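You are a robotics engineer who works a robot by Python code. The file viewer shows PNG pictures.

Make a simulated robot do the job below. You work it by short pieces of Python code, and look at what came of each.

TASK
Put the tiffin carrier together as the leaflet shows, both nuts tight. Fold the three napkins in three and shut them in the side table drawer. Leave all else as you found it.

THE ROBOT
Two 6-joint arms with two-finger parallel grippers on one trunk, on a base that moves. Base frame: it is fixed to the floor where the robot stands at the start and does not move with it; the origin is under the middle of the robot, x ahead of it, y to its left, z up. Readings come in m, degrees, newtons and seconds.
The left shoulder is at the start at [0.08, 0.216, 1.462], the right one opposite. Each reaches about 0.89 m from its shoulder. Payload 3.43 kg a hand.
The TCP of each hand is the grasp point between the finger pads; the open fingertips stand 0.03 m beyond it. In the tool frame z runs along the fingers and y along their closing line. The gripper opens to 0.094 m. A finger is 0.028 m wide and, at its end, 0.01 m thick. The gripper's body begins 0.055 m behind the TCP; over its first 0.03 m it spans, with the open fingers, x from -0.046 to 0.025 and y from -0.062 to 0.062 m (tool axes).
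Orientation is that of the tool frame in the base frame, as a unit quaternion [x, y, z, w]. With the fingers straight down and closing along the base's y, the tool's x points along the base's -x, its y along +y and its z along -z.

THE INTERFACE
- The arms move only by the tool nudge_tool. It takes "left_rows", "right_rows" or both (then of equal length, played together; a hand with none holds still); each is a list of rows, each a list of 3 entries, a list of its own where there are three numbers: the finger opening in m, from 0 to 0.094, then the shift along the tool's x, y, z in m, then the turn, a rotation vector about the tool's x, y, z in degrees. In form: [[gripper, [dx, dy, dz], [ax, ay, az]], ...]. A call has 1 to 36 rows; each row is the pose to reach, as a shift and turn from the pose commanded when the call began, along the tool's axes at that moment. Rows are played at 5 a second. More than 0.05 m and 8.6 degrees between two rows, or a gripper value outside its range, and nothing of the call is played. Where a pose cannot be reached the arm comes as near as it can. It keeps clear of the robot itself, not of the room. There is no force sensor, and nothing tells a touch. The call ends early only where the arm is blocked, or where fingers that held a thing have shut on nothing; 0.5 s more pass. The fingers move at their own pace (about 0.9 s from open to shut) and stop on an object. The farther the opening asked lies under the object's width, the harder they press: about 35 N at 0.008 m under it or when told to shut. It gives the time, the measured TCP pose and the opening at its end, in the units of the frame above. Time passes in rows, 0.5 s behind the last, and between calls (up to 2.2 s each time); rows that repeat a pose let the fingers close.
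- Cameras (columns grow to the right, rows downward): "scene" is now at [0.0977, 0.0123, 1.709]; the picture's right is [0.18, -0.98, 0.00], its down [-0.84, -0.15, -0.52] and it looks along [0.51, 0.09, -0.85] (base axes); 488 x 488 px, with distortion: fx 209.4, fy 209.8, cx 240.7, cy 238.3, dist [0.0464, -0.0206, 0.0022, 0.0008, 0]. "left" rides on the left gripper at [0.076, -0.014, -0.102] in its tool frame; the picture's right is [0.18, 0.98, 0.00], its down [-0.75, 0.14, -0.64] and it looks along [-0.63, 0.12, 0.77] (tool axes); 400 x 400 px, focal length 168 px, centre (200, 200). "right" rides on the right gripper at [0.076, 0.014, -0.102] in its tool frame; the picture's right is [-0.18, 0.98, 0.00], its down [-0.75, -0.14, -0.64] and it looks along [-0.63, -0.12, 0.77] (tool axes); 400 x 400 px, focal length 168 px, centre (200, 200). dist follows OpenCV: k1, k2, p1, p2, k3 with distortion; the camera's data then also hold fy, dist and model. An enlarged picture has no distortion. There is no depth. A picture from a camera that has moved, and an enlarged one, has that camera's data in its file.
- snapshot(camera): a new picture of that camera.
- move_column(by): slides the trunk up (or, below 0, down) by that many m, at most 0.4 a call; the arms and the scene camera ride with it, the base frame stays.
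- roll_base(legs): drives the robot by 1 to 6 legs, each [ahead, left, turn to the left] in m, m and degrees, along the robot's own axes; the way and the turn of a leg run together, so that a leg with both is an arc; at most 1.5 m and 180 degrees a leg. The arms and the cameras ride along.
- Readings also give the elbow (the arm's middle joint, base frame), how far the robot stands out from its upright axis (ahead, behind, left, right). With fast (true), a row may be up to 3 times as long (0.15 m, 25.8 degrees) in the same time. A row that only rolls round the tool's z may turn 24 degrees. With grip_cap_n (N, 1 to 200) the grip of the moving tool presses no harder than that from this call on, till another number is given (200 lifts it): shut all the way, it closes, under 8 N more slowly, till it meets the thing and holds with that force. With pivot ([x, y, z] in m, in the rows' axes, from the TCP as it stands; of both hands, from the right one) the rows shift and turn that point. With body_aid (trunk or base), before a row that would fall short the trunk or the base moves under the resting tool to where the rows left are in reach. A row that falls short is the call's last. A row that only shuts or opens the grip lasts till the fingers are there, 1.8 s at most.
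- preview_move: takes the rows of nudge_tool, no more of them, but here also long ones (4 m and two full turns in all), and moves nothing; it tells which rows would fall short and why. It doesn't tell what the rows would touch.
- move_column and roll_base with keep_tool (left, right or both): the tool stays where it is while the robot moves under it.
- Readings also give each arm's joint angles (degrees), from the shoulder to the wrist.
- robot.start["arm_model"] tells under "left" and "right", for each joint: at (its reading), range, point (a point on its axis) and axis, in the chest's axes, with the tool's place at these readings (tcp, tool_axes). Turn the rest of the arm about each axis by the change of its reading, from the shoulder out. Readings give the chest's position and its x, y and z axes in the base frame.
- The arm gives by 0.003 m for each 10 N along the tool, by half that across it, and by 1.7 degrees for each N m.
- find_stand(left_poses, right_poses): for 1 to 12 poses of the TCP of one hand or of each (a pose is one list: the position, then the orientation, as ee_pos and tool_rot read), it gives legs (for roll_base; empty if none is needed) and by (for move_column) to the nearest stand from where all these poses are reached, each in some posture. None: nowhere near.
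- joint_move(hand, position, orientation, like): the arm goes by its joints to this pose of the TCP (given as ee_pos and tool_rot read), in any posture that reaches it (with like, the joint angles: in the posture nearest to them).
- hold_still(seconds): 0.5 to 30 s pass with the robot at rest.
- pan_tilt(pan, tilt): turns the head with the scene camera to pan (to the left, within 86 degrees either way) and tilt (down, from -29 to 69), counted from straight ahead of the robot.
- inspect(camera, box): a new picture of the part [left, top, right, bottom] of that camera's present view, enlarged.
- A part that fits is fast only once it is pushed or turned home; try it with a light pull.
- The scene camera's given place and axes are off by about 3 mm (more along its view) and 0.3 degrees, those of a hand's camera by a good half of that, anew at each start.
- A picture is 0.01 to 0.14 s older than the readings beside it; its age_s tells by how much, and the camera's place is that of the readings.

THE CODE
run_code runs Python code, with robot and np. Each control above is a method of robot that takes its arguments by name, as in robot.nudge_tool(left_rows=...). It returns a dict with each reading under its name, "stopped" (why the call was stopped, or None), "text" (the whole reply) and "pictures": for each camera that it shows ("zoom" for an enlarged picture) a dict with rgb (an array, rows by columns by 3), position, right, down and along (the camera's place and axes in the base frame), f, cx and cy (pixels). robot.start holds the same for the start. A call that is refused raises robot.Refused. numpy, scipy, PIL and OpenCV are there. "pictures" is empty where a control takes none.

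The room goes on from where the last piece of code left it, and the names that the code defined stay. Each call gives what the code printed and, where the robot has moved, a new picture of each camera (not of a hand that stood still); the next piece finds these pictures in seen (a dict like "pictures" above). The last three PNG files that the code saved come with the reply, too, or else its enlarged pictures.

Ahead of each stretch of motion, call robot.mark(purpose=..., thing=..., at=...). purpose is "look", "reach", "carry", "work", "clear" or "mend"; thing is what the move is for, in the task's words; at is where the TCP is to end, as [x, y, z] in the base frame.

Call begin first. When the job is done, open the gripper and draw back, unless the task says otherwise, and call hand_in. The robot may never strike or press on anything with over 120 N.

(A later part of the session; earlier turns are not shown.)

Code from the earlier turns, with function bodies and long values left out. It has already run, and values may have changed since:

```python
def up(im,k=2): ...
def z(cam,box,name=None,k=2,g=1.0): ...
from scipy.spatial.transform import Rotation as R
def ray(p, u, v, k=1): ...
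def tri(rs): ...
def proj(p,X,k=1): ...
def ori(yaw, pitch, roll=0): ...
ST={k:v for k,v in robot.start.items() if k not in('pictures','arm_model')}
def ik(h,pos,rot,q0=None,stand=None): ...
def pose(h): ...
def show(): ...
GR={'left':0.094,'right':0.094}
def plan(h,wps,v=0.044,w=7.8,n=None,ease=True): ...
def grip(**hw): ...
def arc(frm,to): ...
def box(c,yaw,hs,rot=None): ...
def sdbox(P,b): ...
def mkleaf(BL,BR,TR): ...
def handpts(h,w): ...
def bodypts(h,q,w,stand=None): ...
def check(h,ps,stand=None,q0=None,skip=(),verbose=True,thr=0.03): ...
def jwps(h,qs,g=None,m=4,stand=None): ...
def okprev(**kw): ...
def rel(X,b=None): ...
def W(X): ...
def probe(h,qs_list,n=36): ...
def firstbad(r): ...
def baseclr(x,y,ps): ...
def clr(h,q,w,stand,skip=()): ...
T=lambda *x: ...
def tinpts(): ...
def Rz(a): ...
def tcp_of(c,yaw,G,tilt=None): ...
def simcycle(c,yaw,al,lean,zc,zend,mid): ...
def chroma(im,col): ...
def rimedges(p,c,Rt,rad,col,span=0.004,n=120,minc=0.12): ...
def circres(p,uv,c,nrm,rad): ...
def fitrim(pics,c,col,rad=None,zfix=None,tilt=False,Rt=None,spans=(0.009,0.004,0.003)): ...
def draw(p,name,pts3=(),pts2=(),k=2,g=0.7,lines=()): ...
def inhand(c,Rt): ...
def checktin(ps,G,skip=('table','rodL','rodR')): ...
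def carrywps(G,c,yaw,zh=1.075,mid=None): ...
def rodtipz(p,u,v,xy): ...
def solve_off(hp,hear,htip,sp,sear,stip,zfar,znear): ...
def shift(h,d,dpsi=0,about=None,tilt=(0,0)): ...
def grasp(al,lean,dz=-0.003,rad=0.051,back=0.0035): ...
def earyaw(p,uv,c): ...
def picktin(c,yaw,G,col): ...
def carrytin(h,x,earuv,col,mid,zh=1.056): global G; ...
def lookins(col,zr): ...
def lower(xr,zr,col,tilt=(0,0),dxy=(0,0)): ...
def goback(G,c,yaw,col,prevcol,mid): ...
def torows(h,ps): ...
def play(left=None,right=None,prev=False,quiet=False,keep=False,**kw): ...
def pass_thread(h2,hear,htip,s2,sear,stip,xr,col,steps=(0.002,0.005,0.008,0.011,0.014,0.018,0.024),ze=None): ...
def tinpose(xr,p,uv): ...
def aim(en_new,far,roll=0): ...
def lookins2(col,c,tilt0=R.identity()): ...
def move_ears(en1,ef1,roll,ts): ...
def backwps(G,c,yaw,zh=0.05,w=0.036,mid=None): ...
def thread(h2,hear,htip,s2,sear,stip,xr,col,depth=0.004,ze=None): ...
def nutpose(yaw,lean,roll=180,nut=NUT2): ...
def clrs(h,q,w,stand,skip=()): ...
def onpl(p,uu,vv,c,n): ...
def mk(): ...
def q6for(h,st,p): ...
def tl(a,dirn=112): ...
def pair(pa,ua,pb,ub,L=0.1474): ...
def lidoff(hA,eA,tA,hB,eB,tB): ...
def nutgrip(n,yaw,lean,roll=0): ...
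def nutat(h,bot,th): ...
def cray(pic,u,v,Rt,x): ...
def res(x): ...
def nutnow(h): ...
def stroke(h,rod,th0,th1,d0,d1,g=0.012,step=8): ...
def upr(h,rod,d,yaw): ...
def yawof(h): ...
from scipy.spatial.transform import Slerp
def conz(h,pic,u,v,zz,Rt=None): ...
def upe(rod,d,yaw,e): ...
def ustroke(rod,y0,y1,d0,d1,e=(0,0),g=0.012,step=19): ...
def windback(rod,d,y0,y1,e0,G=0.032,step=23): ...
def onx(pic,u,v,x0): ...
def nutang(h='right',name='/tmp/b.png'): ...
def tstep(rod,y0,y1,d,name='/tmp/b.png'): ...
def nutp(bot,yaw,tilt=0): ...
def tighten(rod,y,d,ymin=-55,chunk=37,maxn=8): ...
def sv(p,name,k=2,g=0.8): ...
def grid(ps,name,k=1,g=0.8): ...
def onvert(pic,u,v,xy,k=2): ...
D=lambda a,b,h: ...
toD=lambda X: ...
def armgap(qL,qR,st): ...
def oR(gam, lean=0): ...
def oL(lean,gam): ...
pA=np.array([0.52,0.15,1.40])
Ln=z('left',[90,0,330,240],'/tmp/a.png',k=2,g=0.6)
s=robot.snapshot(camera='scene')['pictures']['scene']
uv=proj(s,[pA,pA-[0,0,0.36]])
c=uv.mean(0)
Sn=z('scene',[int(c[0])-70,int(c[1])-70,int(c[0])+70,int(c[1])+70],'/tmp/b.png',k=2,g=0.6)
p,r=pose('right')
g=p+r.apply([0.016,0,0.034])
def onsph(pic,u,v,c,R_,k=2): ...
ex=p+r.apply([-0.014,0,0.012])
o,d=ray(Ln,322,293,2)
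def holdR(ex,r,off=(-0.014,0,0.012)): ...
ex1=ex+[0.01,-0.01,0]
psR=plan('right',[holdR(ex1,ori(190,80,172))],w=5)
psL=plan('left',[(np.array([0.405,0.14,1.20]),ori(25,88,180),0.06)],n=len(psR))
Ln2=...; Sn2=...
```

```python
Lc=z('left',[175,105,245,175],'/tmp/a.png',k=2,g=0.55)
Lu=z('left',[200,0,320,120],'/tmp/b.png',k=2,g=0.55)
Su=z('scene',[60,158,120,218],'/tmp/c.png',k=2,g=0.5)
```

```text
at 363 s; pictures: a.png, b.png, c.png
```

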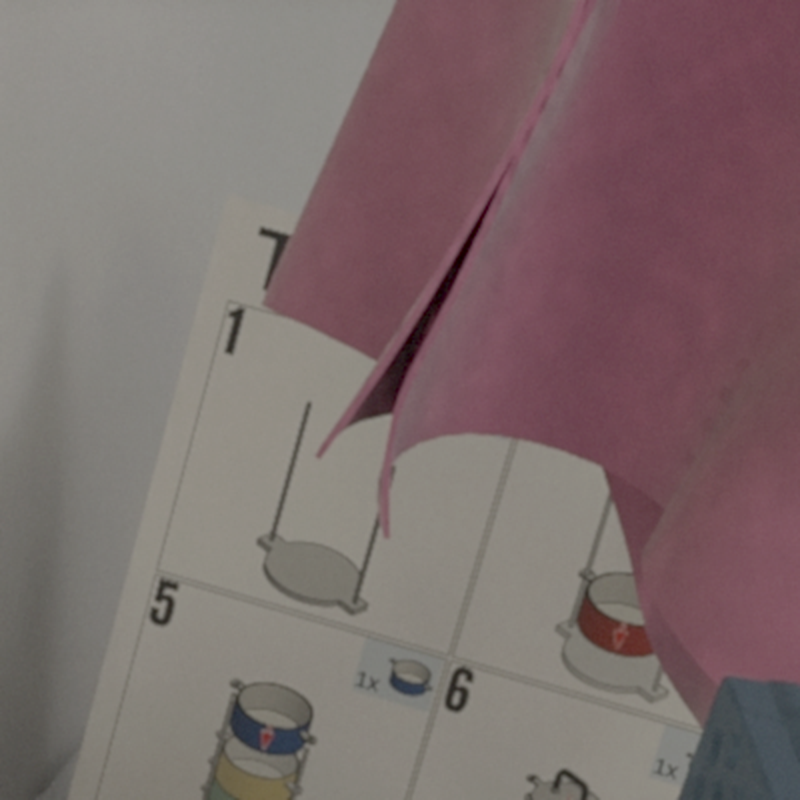

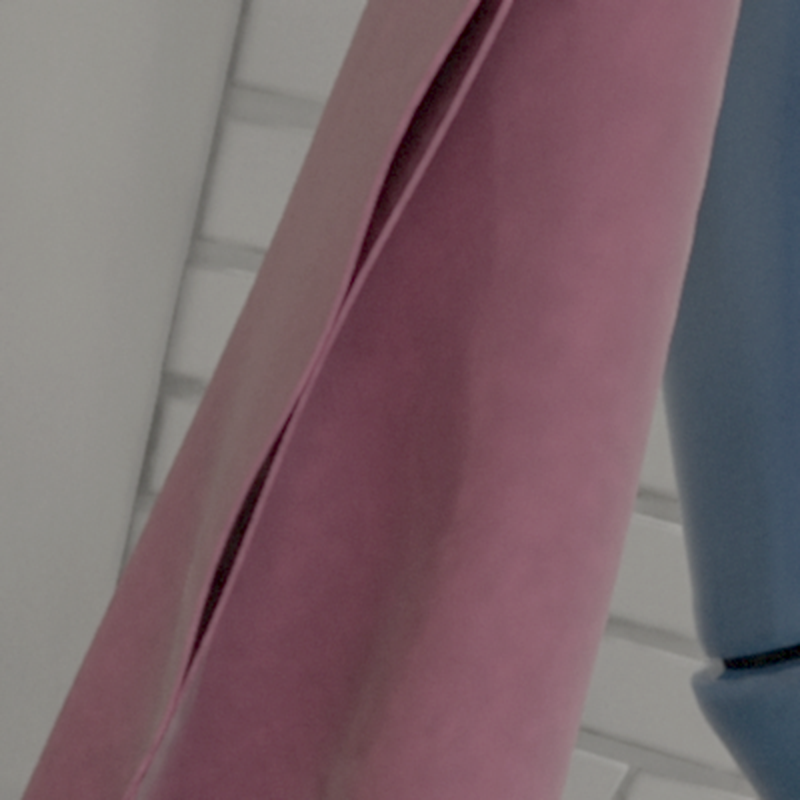

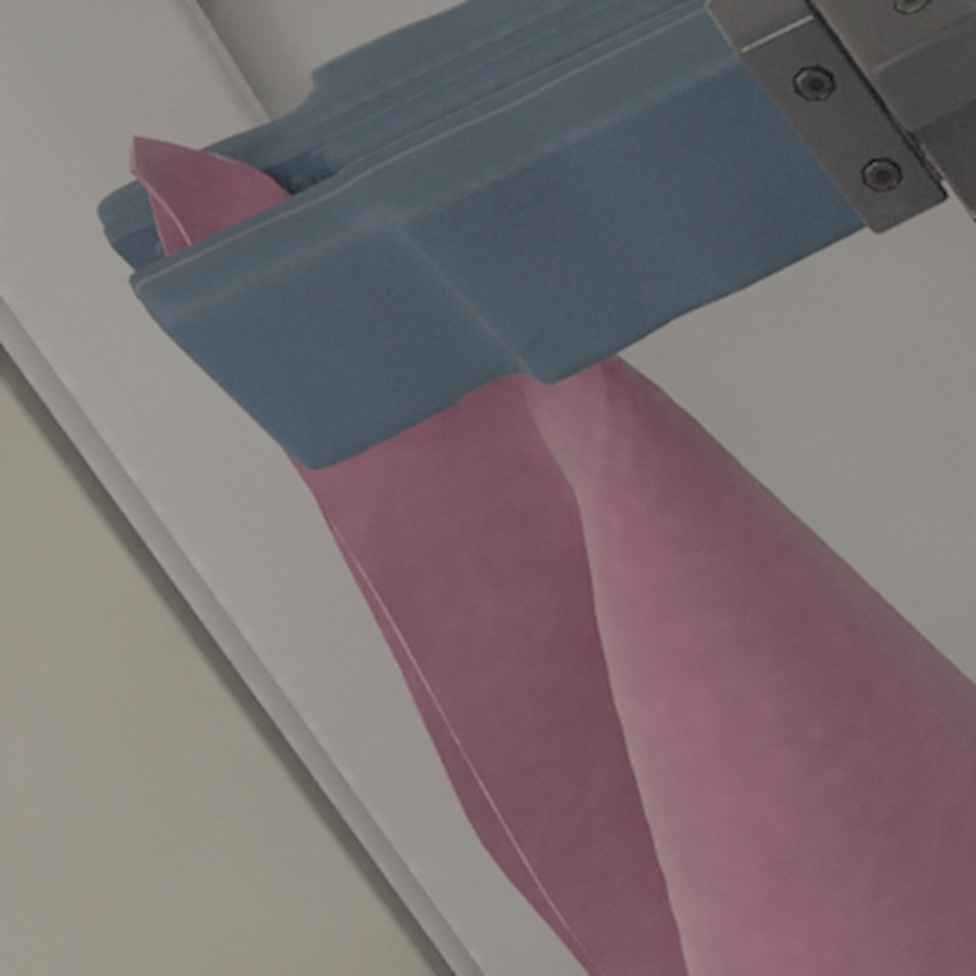

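```python
p,r=pose('right'); ex2=p+r.apply([-0.014,0,0.012]); Rt=Rz(30)
def moved(pic,u,v):
    o,d=ray(pic,u,v,2); return ex2+Rt.apply(np.array(o)-ex),Rt.apply(d)
print('bottom',T((Ln2,600,615),(Sn2,724,777)), tri([moved(Ln,472,565),ray(Sn2,724,777,2)]))
for a in ((322,293),(350,328)):
    for b in ((320,457),(387,537),(265,302)):
        X,e=tri([moved(Ln,*a),ray(Lc,*b,2)]); print(a,b,X,np.round(e,4),np.linalg.norm(X-ex2).round(3))
for b in ((320,457),(387,537)):
    o,d=ray(Lc,*b,2)
    for t in (0.18,0.2,0.22,0.24): X=np.array(o)+np.array(d)/np.linalg.norm(d)*t; print(b,t,X,np.linalg.norm(X-ex2).round(3),proj(Sn2,[X],2))
```

```text
bottom (array([0.5668, 0.0796, 1.1423]), [0.0027900920901591767, 0.0027900920901592877]) (array([0.5634, 0.1126, 1.1065]), [0.0015511969886744773, 0.0015511969886742806])
(322, 293) (320, 457) [0.4899 0.1766 1.196 ] [0.0002 0.0002] 0.195
(322, 293) (387, 537) [0.4864 0.1662 1.1951] [0.0025 0.0025] 0.195
(322, 293) (265, 302) [0.4943 0.1879 1.2005] [0.0068 0.0068] 0.192
(350, 328) (320, 457) [0.5066 0.1827 1.1859] [0.0026 0.0026] 0.204
(350, 328) (387, 537) [0.5023 0.1712 1.1852] [0.0005 0.0005] 0.203
(350, 328) (265, 302) [0.5118 0.1948 1.1905] [0.0099 0.0099] 0.202
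(320, 457) 0.18 [0.4635 0.1672 1.2081] 0.188 [[356.8981 621.3448]]
(320, 457) 0.2 [0.4809 0.1734 1.2003] 0.192 [[413.1287 609.4586]]
(320, 457) 0.22 [0.4982 0.1795 1.1925] 0.198 [[466.6293 598.1495]]
(320, 457) 0.24 [0.5155 0.1857 1.1847] 0.205 [[517.594  587.3765]]
(387, 537) 0.18 [0.4638 0.1595 1.2033] 0.192 [[364.9658 642.4672]]
(387, 537) 0.2 [0.4812 0.1648 1.1949] 0.196 [[421.9625 632.3276]]
(387, 537) 0.22 [0.4985 0.1701 1.1865] 0.202 [[476.2054 622.6778]]
(387, 537) 0.24 [0.5159 0.1754 1.1782] 0.21 [[527.8892 613.4834]]
at 363 s; pictures: none, as the robot has not moved
```

```python
Cb=np.array([0.5634,0.1126,1.1065])
rC=ori(30,112,180); preC=Cb+[0,0,0.012]-rC.apply([0,0,0.02+0.075])
psL=plan('left',[(np.array([0.425,0.09,1.12]),ori(28,100,180)),(preC,rC,0.06)])
check('left',psL,thr=0.04)
if okprev(left=psL):
    robot.mark(purpose='reach',thing='pink napkin',at=Cb.round(3).tolist())
    play(left=psL); show()
    Ln3=z('left',[120,30,280,190],'/tmp/a.png',k=2,g=0.6); print(proj(Ln3,[Cb],2))
    Sn3=z('scene',[105,220,175,290],'/tmp/b.png',k=2,g=0.6); print(proj(Sn3,[Cb],2))
```

```text
left 6 rows, ik err 0.0 q end [  7.   1.   0.  93. 112. -70.  87.] min [  7.   1.   0.  93.  88. -86.  87.] max [ 18.  21.   0. 100. 112. -70. 120.] step 9.0
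   near: {}
6 rows: every row is in reach
left 6 rows; off mm [-0.1  0.  -0.4] deg [-0.25  0.33  0.02] w 0.0601
left [0.487  0.0686 1.0825] z [0.805 0.466 0.368] y [ 0.5   -0.866  0.001] w 0.0601 q [7.0, 1.2, 0.0, 93.6, 111.3, -69.5, 87.0] elb [0.377, -0.342, 1.018]
right [0.5307 0.1451 1.4015] z [-0.97  -0.167 -0.178] y [-0.192  0.972  0.136] w 0.0059 q [-6.1, 56.9, 0.0, 84.6, 84.3, -98.6, 133.1] elb [0.765, -0.044, 1.213]
base [0.6034, -0.4555, 92.9] chest [0.6035, -0.4546, 1.3793] out [0.68, 0.36, 0.37, 0.33] t 364.9
[[394.38   614.7392]]
[[628.7411 583.4767]]
at 365 s; pictures: scene, left, a.png, b.png
```

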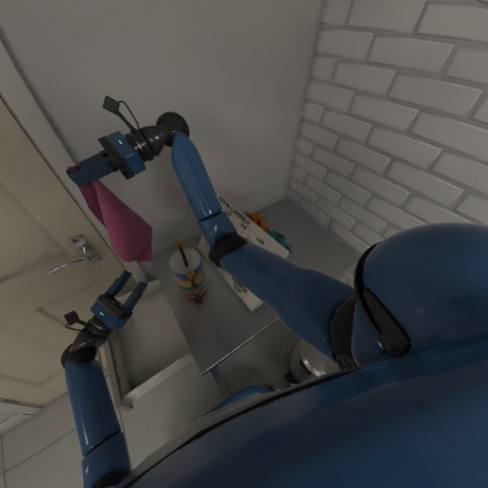

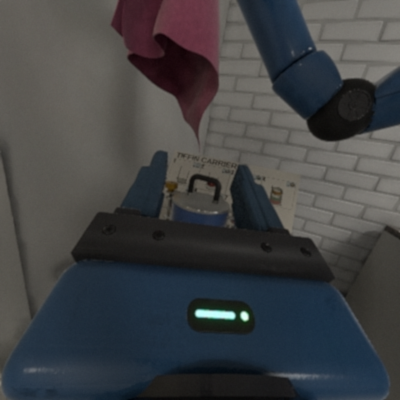

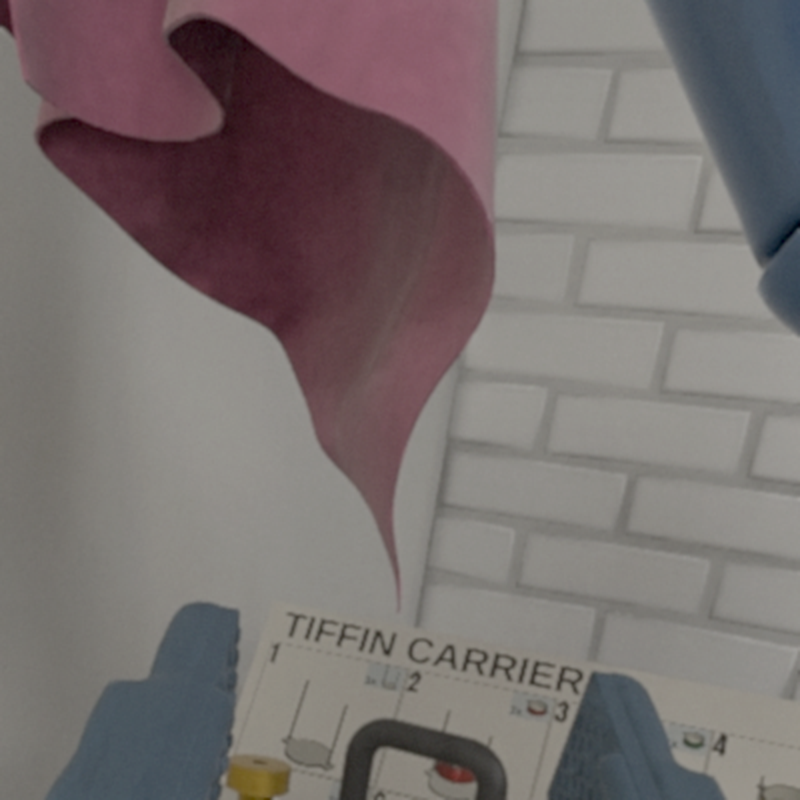

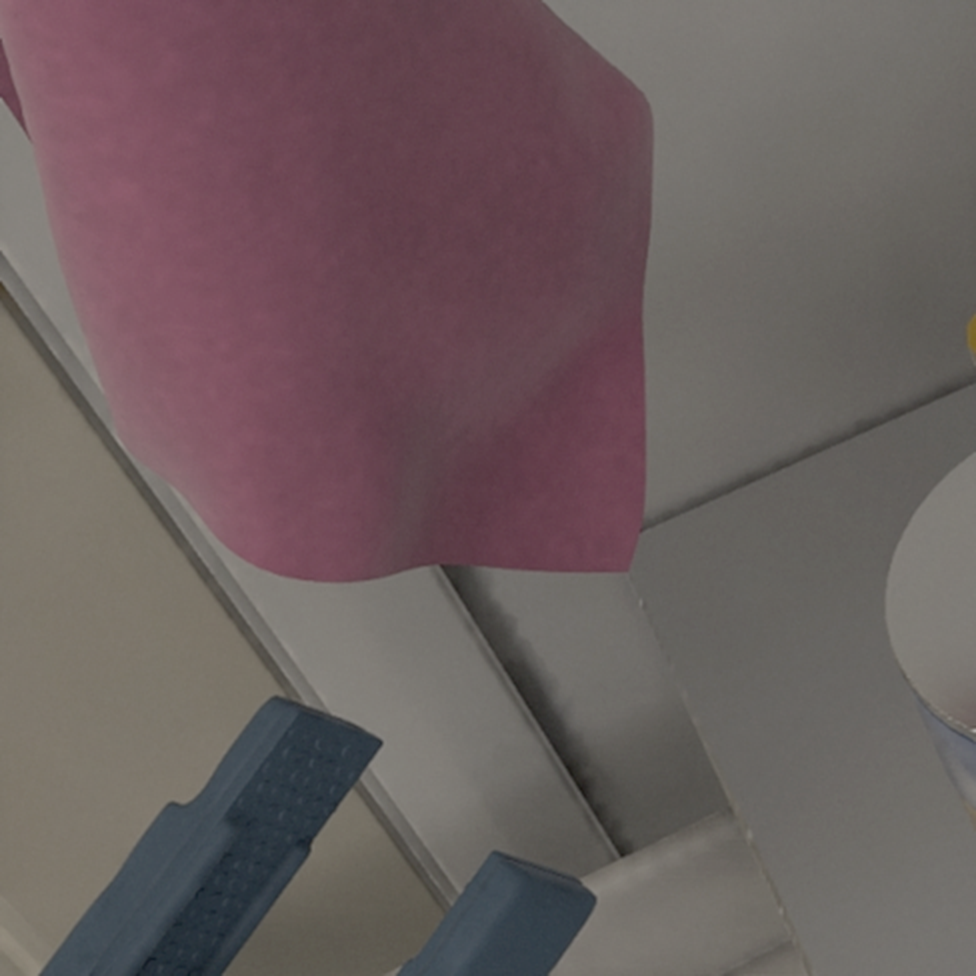

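```python
Cb,e=T((Ln3,399,610),(Sn3,629,572)); print(Cb,e)
pC=Cb-rC.apply([-0.008,0,0.010])
ps=plan('left',[(pC,rC,0.04)],v=0.03)+[(pC,rC,g) for g in (0.028,0.014,0.0,0.0,0.0)]
play(left=ps); print(ST['left_gripper_width'])
Ln4=z('left',[130,70,270,210],'/tmp/a.png',k=2,g=0.6)
Sn4=z('scene',[105,220,175,290],'/tmp/b.png',k=2,g=0.6)
```

```text
[0.5647 0.113  1.1083] [0.000922116067253834, 0.0009221160672541273]
left 10 rows; off mm [ 0.3 -0.3  0.6] deg [ 0.1  -0.   -0.01] w 0.0062
0.0062
at 373 s; pictures: scene, left, a.png, b.png
```

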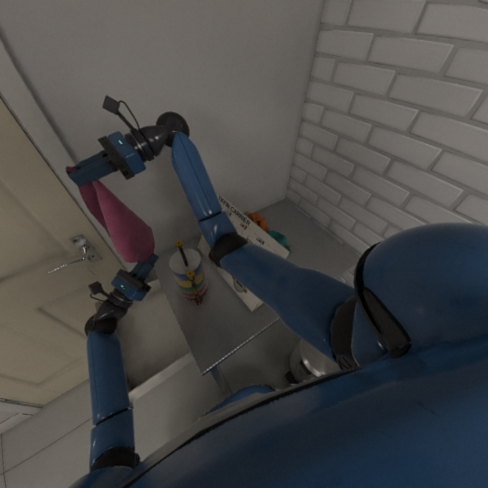

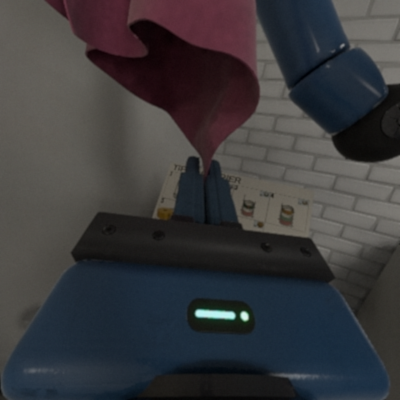

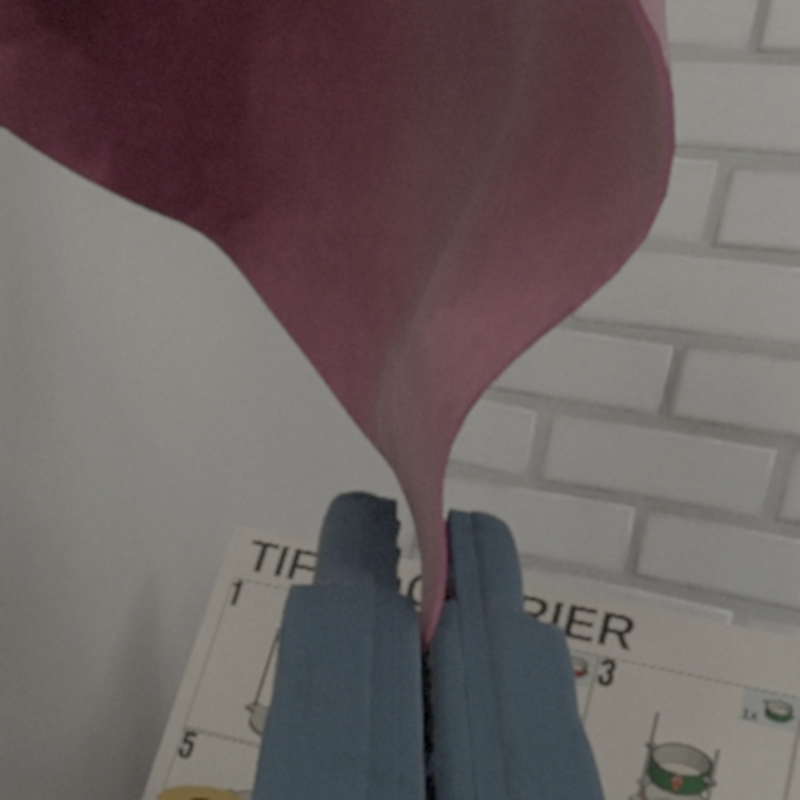

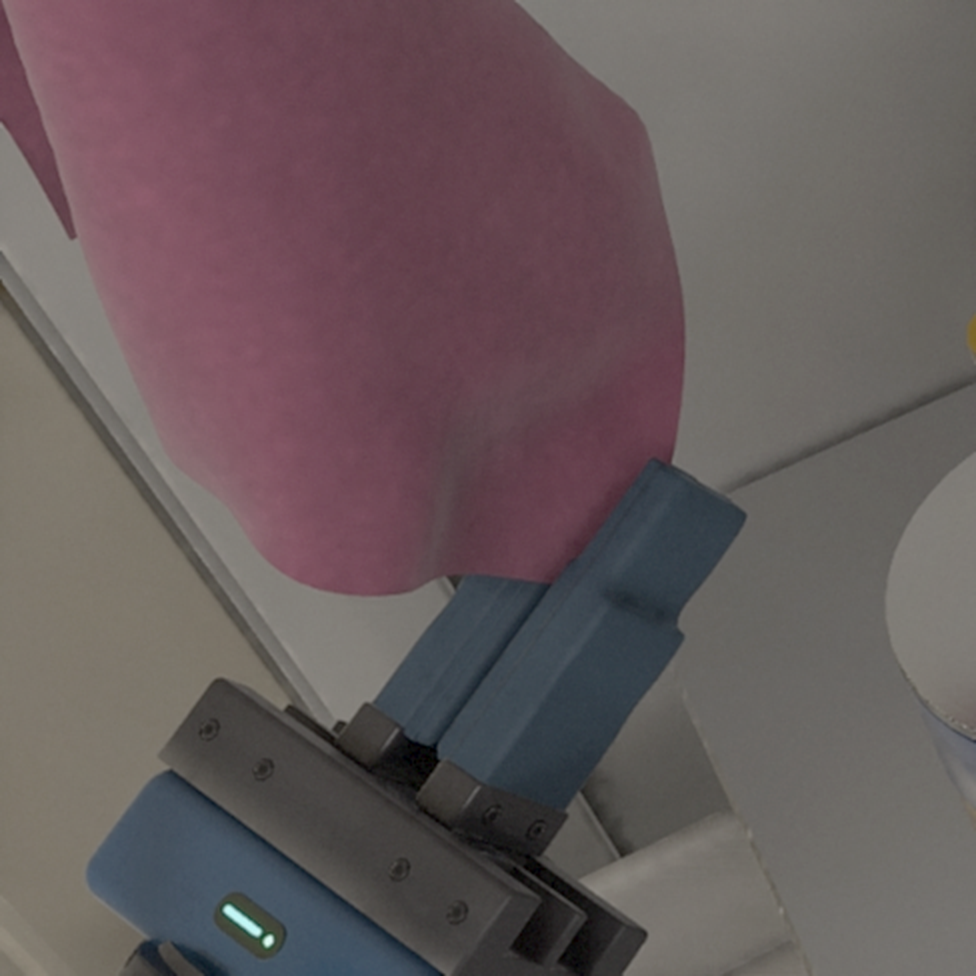

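```python
rH=oL(62,15); pH=np.array([0.45,0.18,1.22]); print(rH.as_matrix().round(2))
pl0,rl0=pose('left'); mid=Slerp([0,1],R.concatenate([rl0,rH]))(0.5)
wpL=[((pl0+pH)/2+[0,0,0.0],mid),(pH,rH)]
wpR=[holdR([0.56,0.07,1.32],ori(175,78,165)),holdR([0.58,0.0,1.18],ori(160,70,150))]
n=max(len(plan('left',wpL)),len(plan('right',wpR)))
psL=plan('left',wpL,n=n); psR=plan('right',wpR,n=n)
QL,_,_=check('left',psL,thr=0.04); QR,_,_=check('right',psR,thr=0.04)
print([armgap(a,b,None) for a,b in zip(QL,QR)])
print([round(float(np.linalg.norm((a[0]+a[1].apply([0.01,0,0.025]))-(b[0]+b[1].apply([-0.014,0,0.012])))),3) for a,b in zip(psL,psR)])
okprev(left=psL,right=psR)
```

```text
[[ 0.33 -0.47  0.82]
 [-0.93 -0.05  0.35]
 [-0.12 -0.88 -0.45]]
left 16 rows, ik err 0.0 q end [   9.   38.    0.   97.   63. -101.   37.] min [  -2.    8.    0.   92.   63. -101.   37.] max [  9.  38.   0.  97. 108. -61.  86.] step 4.0
   near: {}
right 16 rows, ik err 0.0 q end [ -7.   7.   0. 138.  55. -91. 121.] min [ -7.   7.   0.  89.  55. -98. 121.] max [ -4.  55.   0. 138.  84. -91. 140.] step 7.0
   near: {}
[0.175, 0.18, 0.181, 0.164, 0.149, 0.137, 0.128, 0.124, 0.125, 0.126, 0.127, 0.131, 0.137, 0.146, 0.154, 0.158]
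[0.251, 0.233, 0.217, 0.202, 0.188, 0.176, 0.165, 0.158, 0.154, 0.155, 0.159, 0.168, 0.178, 0.192, 0.204, 0.21]
16 rows: every row is in reach
at 375 s; pictures: scene
```

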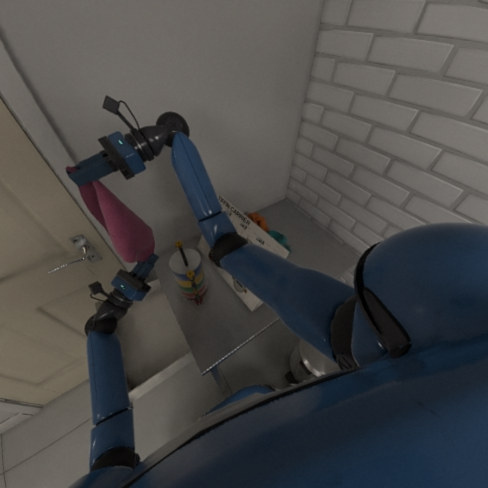

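```python
robot.mark(purpose='work',thing='pink napkin',at=pH.round(3).tolist())
play(left=psL,right=psR)
Sn5=z('scene',[50,200,210,360],'/tmp/c.png',k=2,g=0.6)
p,r=pose('right'); GR['right']=0.05
ps=[(p,r,0.05),(p,r,0.05),(p,r,0.05)]+plan('right',[(p+[0.035,-0.02,0.015],ori(150,72,135))])
play(right=ps); show()
Sn6=z('scene',[50,200,210,360],'/tmp/b.png',k=2,g=0.6)
```

```text
left 16 rows; off mm [-0.6  0.3  0. ] deg [-0.02 -0.1   0.16] w 0.0062
right 16 rows; off mm [ 0.4 -0.2 -0.3] deg [-0.06  0.02 -0.01] w 0.0059
right 7 rows; off mm [-5.   4.  -2.7] deg [-1.9   0.45  0.94] w 0.0503
left [0.4494 0.1803 1.2198] z [ 0.818  0.354 -0.452] y [-0.465 -0.054 -0.884] w 0.0062 q [8.9, 37.8, 0.0, 96.8, 62.8, -100.9, 37.0] elb [0.333, -0.139, 1.116]
right [ 0.6147 -0.0252  1.2075] z [-0.834  0.452 -0.318] y [0.158 0.746 0.647] w 0.0503 q [-3.9, 2.6, 0.0, 146.6, 50.8, -89.6, 112.2] elb [0.8091, -0.311, 1.019]
base [0.6034, -0.4555, 92.9] chest [0.6034, -0.4545, 1.3793] out [0.67, 0.36, 0.37, 0.33] t 381.5
at 382 s; pictures: scene, right, left, c.png, b.png
```

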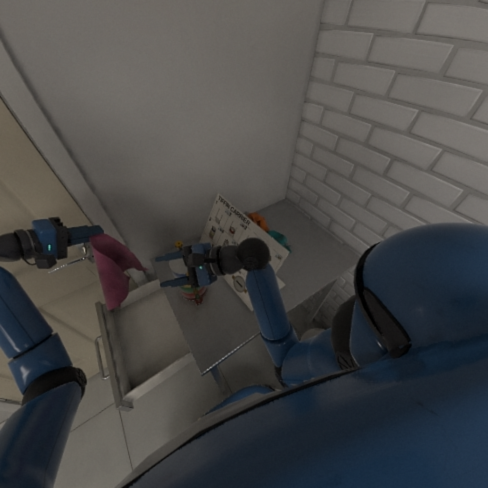

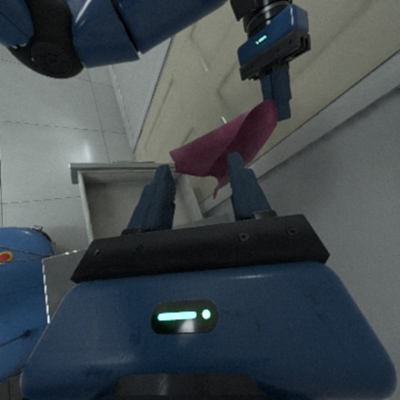

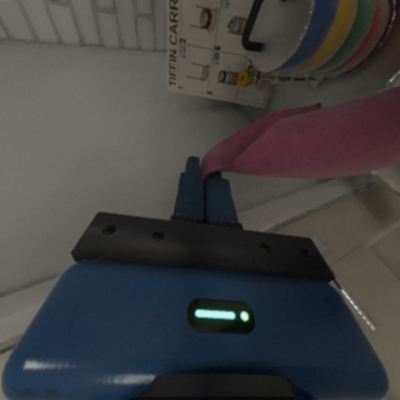

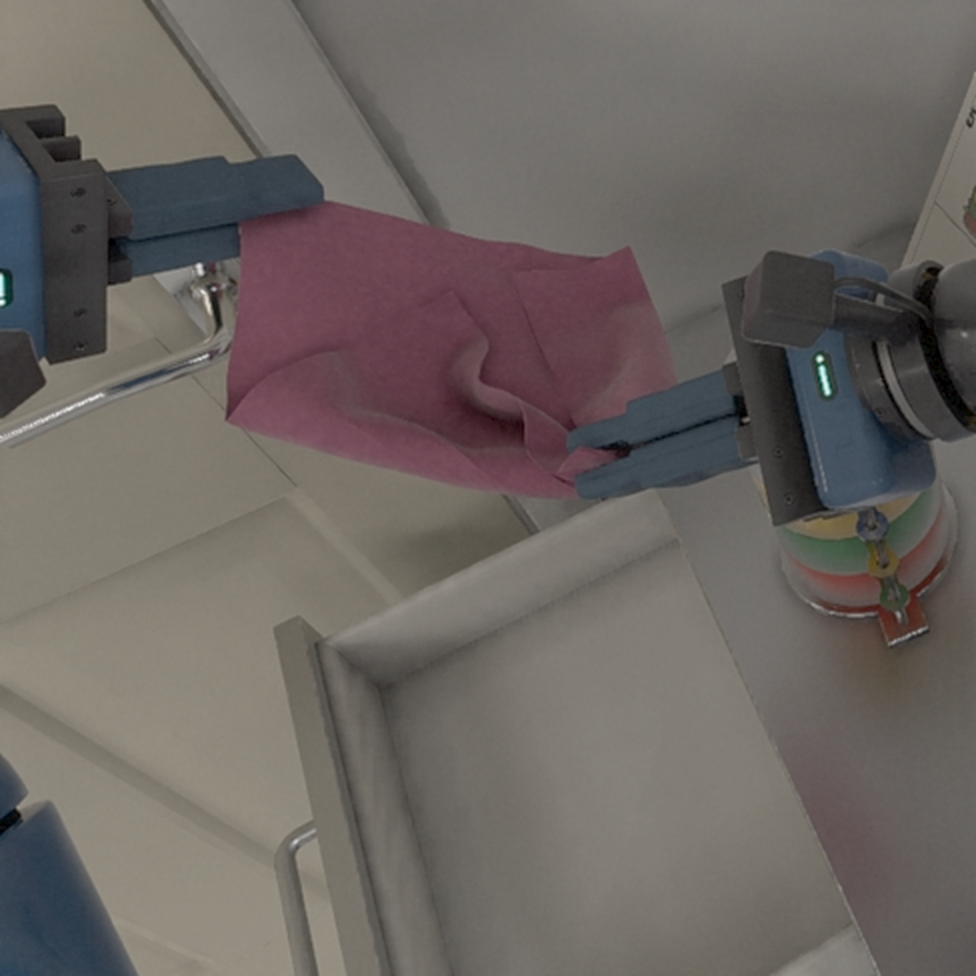

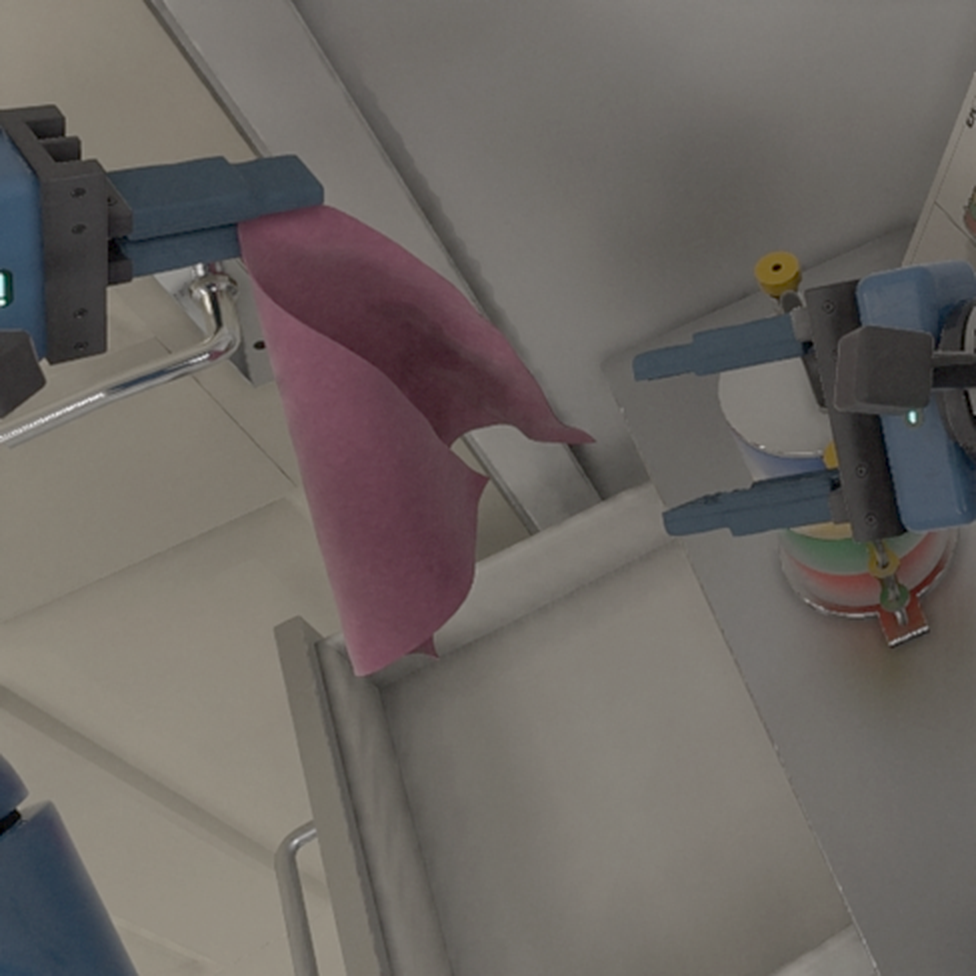

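```python
Rn=z('right',[155,85,295,225],'/tmp/a.png',k=2,g=0.55)
Sn7=z('scene',[85,230,160,315],'/tmp/b.png',k=2,g=0.5)
Ln5=z('left',[200,40,400,240],'/tmp/c.png',k=2,g=0.55)
```

```text
at 384 s; pictures: a.png, b.png, c.png
```

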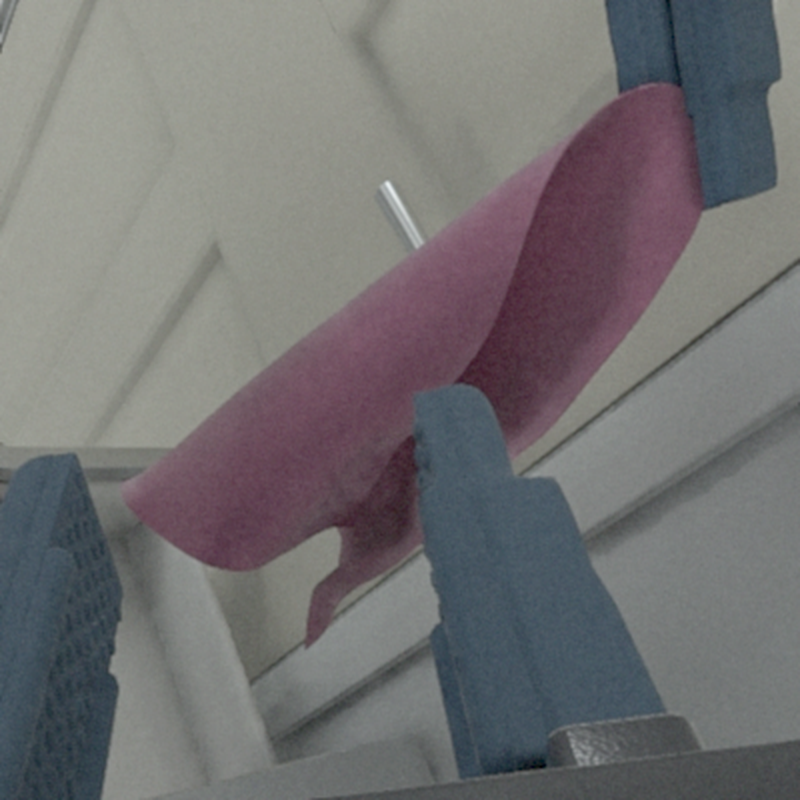

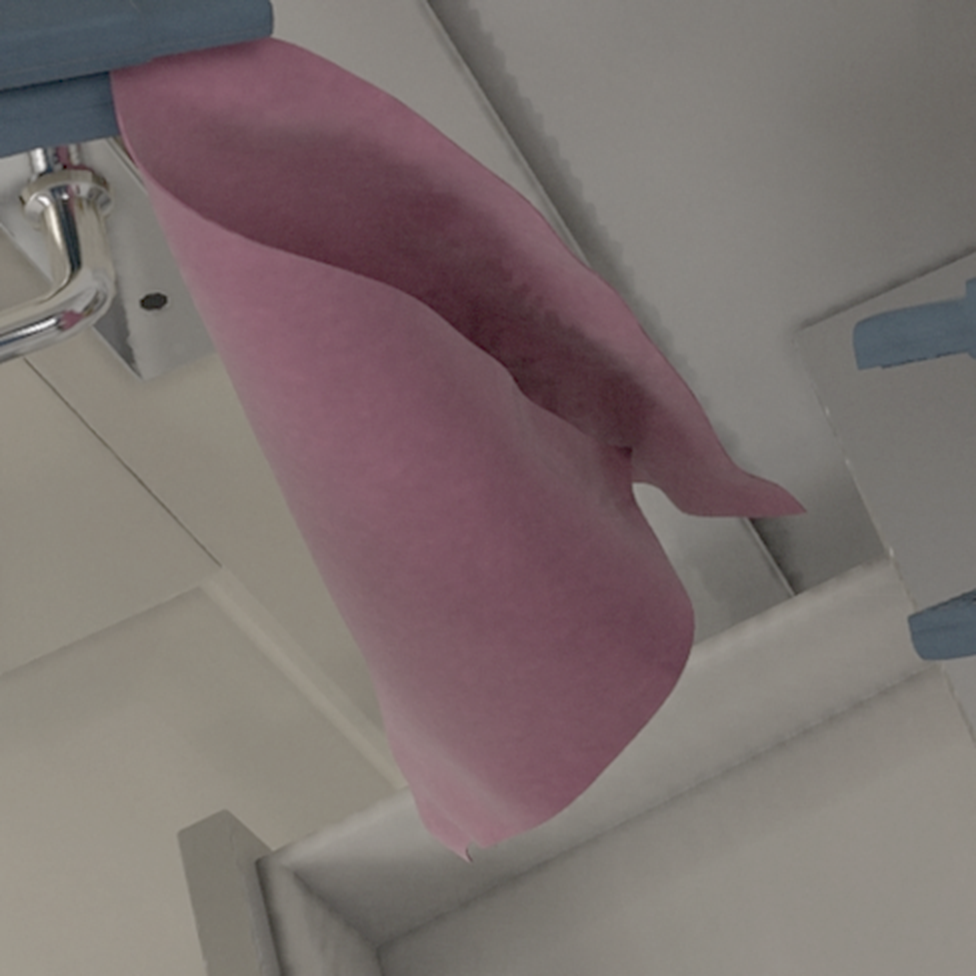

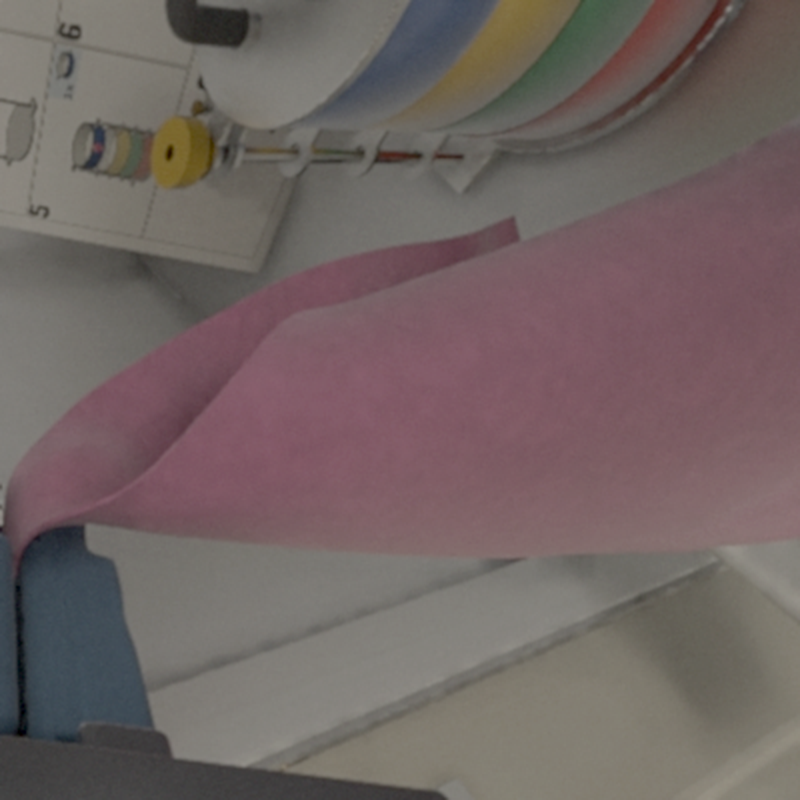

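```python
Rn=z('right',[180,140,260,220],None); Sn8=z('scene',[85,230,160,315],'/tmp/b.png',k=2,g=0.5)
print(np.abs(Sn8['rgb'].astype(float)-Sn7['rgb']).mean())
pl,rl=pose('left'); Ct=pl+rl.apply([-0.008,0,0.010])
o,d=ray(Sn8,630,448,2); o=np.array(o); d=np.array(d)/np.linalg.norm(d)
from PIL import ImageDraw
def overlay(pic,X,name,k=2,g=0.55,lab=None):
    im=up(np.clip(255*(pic['rgb']/255.)**g,0,255).astype(np.uint8),k); dr=ImageDraw.Draw(im)
    for i,(u,v) in enumerate(proj(pic,X,k)):
        dr.ellipse([u-3,v-3,u+3,v+3],outline=(0,255,0)); dr.text((u+5,v-5),str(i if lab is None else lab[i]),fill=(255,255,0))
    im.save(name)
ts=np.arange(0.74,0.88,0.02); X=o+ts[:,None]*d
for t,x_ in zip(ts,X): print(round(t,2),x_,np.linalg.norm(x_-Ct).round(3))
overlay(Rn,X,'/tmp/a.png',lab=ts.round(2))
print('B1',T((Sn8,806,512),(Ln5,514,217)))
```

```text
1.741092224312461
0.74 [0.5144 0.1227 1.088 ] 0.157
0.76 [0.5111 0.1356 1.0731] 0.164
0.78 [0.5078 0.1485 1.0582] 0.172
0.8 [0.5044 0.1614 1.0433] 0.182
0.82 [0.5011 0.1743 1.0284] 0.194
0.84 [0.4977 0.1872 1.0134] 0.207
0.86 [0.4944 0.2001 0.9985] 0.221
0.88 [0.4911 0.213  0.9836] 0.236
B1 (array([0.5367, 0.1644, 0.9826]), [0.000684241085453452, 0.0006842410854535447])
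at 387 s; pictures: b.png, a.png
```

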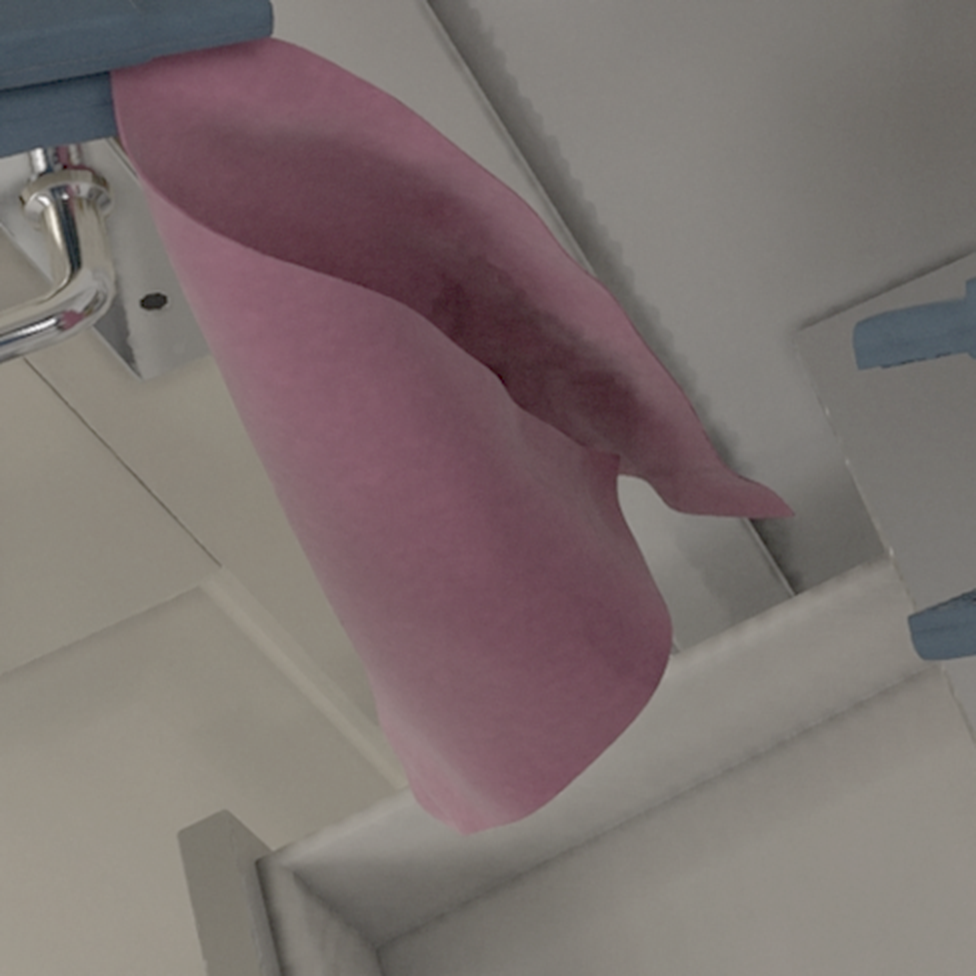

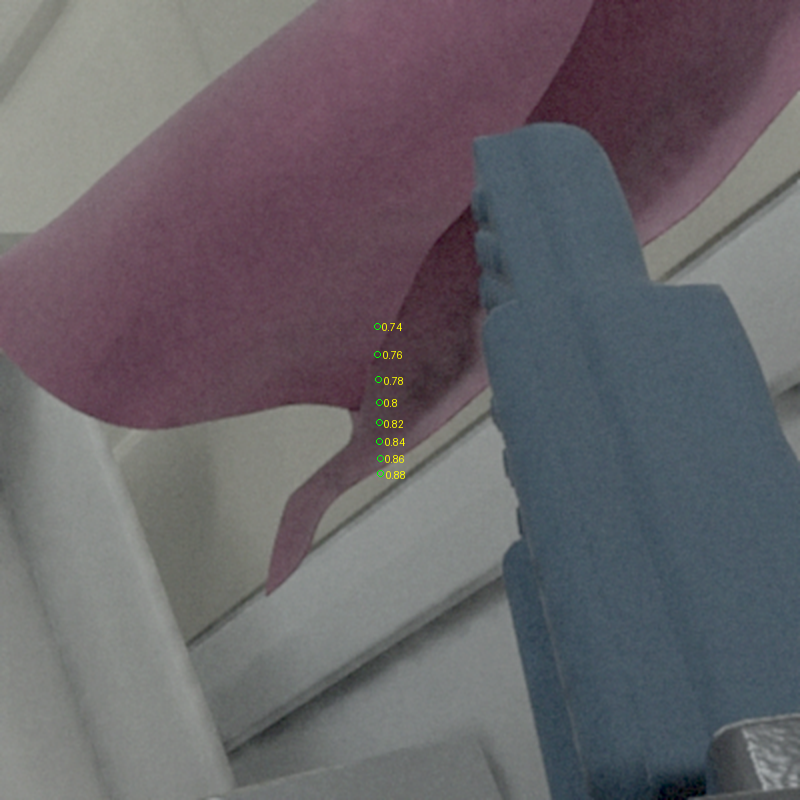

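```python
def settle(box=[85,230,160,315],n=12):
    last=None
    for i in range(n):
        r=robot.inspect(camera='scene',box=box); im=r['pictures']['zoom']['rgb'].astype(float)
        import cv2
        im=cv2.GaussianBlur(im,(7,7),2)
        if last is not None:
            dd=(np.abs(im-last).max(2)>12).sum(); print(dd,r['text'][:0],end=' ')
            if dd<30: break
        last=im
settle()
Sn8=z('scene',[85,230,160,315],'/tmp/b.png',k=2,g=0.5); Rn=z('right',[165,125,255,215],'/tmp/a.png',k=2,g=0.5); Ln5=z('left',[200,40,400,240],'/tmp/c.png',k=2,g=0.55)
```

```text
0
at 389 s; pictures: b.png, a.png, c.png
```

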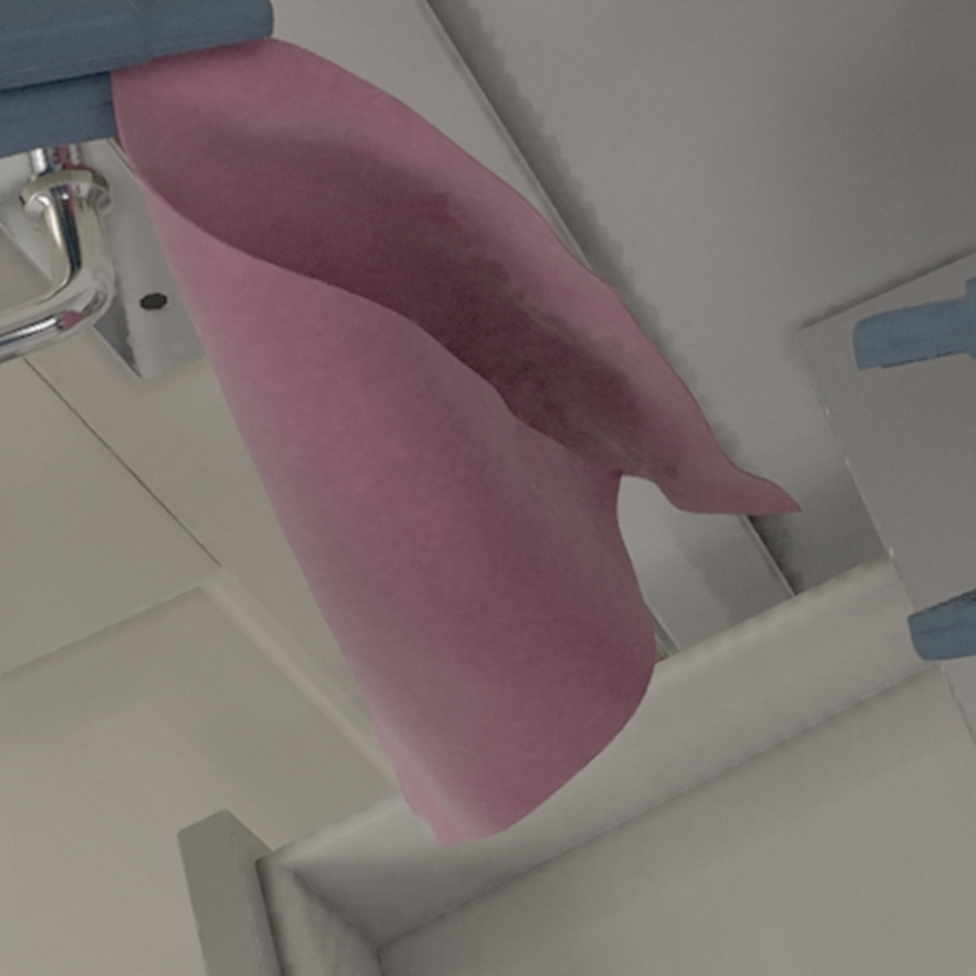

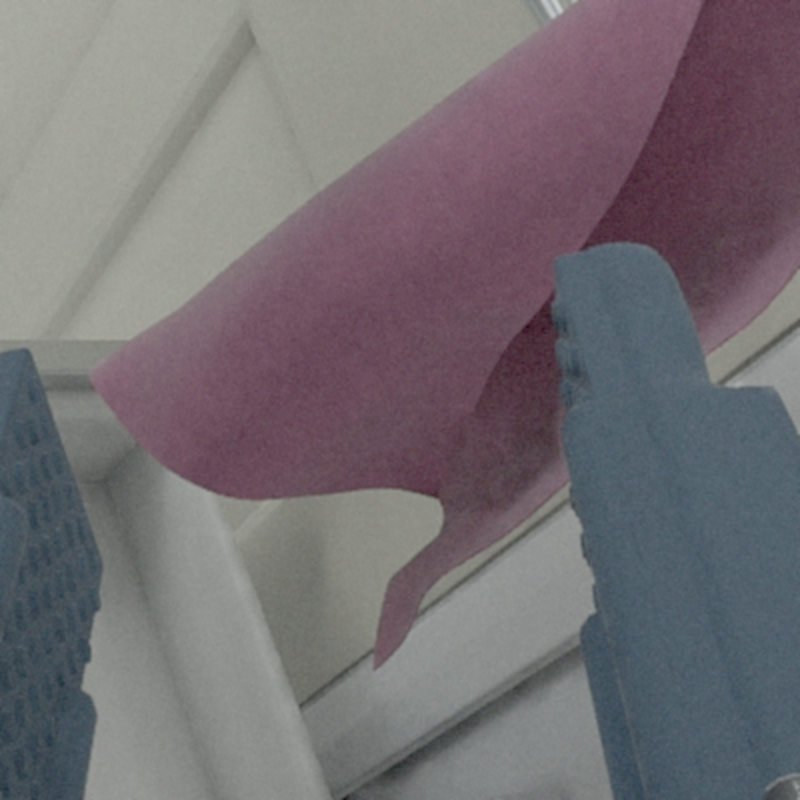

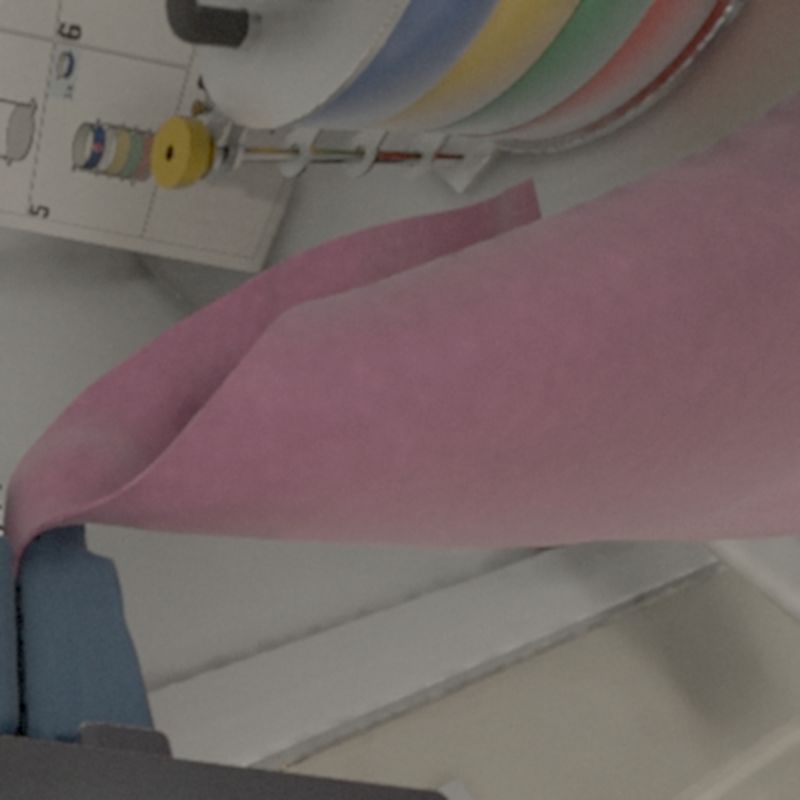

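```python
B1,e=T((Sn8,802,511),(Rn,374,671),(Ln5,533,180)); print('B1',B1,np.round(e,4),np.linalg.norm(B1-Ct))
B2,e=T((Sn8,620,470),(Rn,438,497)); print('B2',B2,np.round(e,4),np.linalg.norm(B2-Ct))
print(T((Sn8,445,842),(Rn,90,374)))
def match(pa,uva,pb,poly,k=2):
    """points uva in picture pa matched to the polyline poly in picture pb"""
    poly=np.array(poly,float); P=np.vstack([np.linspace(poly[i],poly[i+1],30) for i in range(len(poly)-1)]); out=[]
    for uv in uva:
        ra=ray(pa,*uv,k); best=min(((tri([ra,ray(pb,*q,k)])) for q in P),key=lambda x:x[1][0]); out.append(best[0]); print(uv,best[0],round(best[1][0],4))
    return np.array(out)
e1=match(Rn,[(700,5),(650,130),(590,240),(520,330),(470,415)],Sn8,[(130,155),(200,225),(280,265),(350,290),(420,325),(490,385),(520,420),(570,445),(620,470)])
e2=match(Rn,[(390,489),(320,495),(240,498),(160,462)],Sn8,[(620,470),(617,520),(630,575),(655,640),(648,690),(610,745),(560,790),(500,833),(445,842)])
```

```text
B1 [0.5356 0.1521 0.9959] [0.0024 0.001  0.0016] 0.23795972666280563
B2 [0.4969 0.1666 1.0274] [0.0014 0.0014] 0.1950197731163642
(array([0.4163, 0.1111, 0.959 ]), [0.0033130196879623025, 0.00331301968796233])
(700, 5) [0.4848 0.1167 1.1811] 0.0001
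(650, 130) [0.4872 0.129  1.1541] 0.0
(590, 240) [0.4871 0.1418 1.1218] 0.0001
(520, 330) [0.4891 0.1455 1.0913] 0.0001
(470, 415) [0.4984 0.1439 1.0687] 0.0
(390, 489) [0.4924 0.1532 1.0226] 0.0
(320, 495) [0.4921 0.1334 1.0172] 0.0001
(240, 498) [0.4926 0.1094 1.0147] 0.0001
(160, 462) [0.4756 0.0958 1.0027] 0.0
at 389 s; pictures: none, as the robot has not moved
```

```python
rH2=ori(48,62,0); pH2=np.array([0.45,0.17,1.31])
wpL=[(pH2,rH2)]
pRp=np.array([0.565,0.01,1.11]); rRp=ori(138,88,0)
qRp,e=ik('right',pRp,rRp,[-10,10,0,120,50,-60,-20]); print(qRp.round(0),e)
wr=jwps('right',[qRp],g=0.06,m=6)
n=max(len(plan('left',wpL)),len(plan('right',wr)))
psL=plan('left',wpL,n=n); psR=plan('right',wr,n=n)
QL,_,_=check('left',psL,thr=0.04); QR,_,_=check('right',psR,thr=0.04)
print([armgap(a,b,None) for a,b in zip(QL,QR)]); okprev(left=psL,right=psR)
```

```text
[-20. -13.   0. 128.  47. -36. -41.] 2.027534510457827e-09
left 19 rows, ik err 0.0 q end [   5.   41.    0.  116.   43. -102.  -18.] min [   5.   38.    0.   97.   43. -104.  -18.] max [   9.   41.    0.  116.   62. -101.   35.] step 3.0
   near: {}
right 19 rows, ik err 0.0 q end [-20. -13.   0. 128.  47. -36. -41.] min [-20. -13.   0. 128.  47. -88. -41.] max [ -4.   2.   0. 146.  51. -36. 107.] step 9.0
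   near: {}
[0.184, 0.178, 0.173, 0.168, 0.165, 0.164, 0.163, 0.163, 0.165, 0.167, 0.168, 0.167, 0.166, 0.167, 0.168, 0.171, 0.17, 0.17, 0.171]
19 rows: every row is in reach
at 389 s; pictures: scene
```

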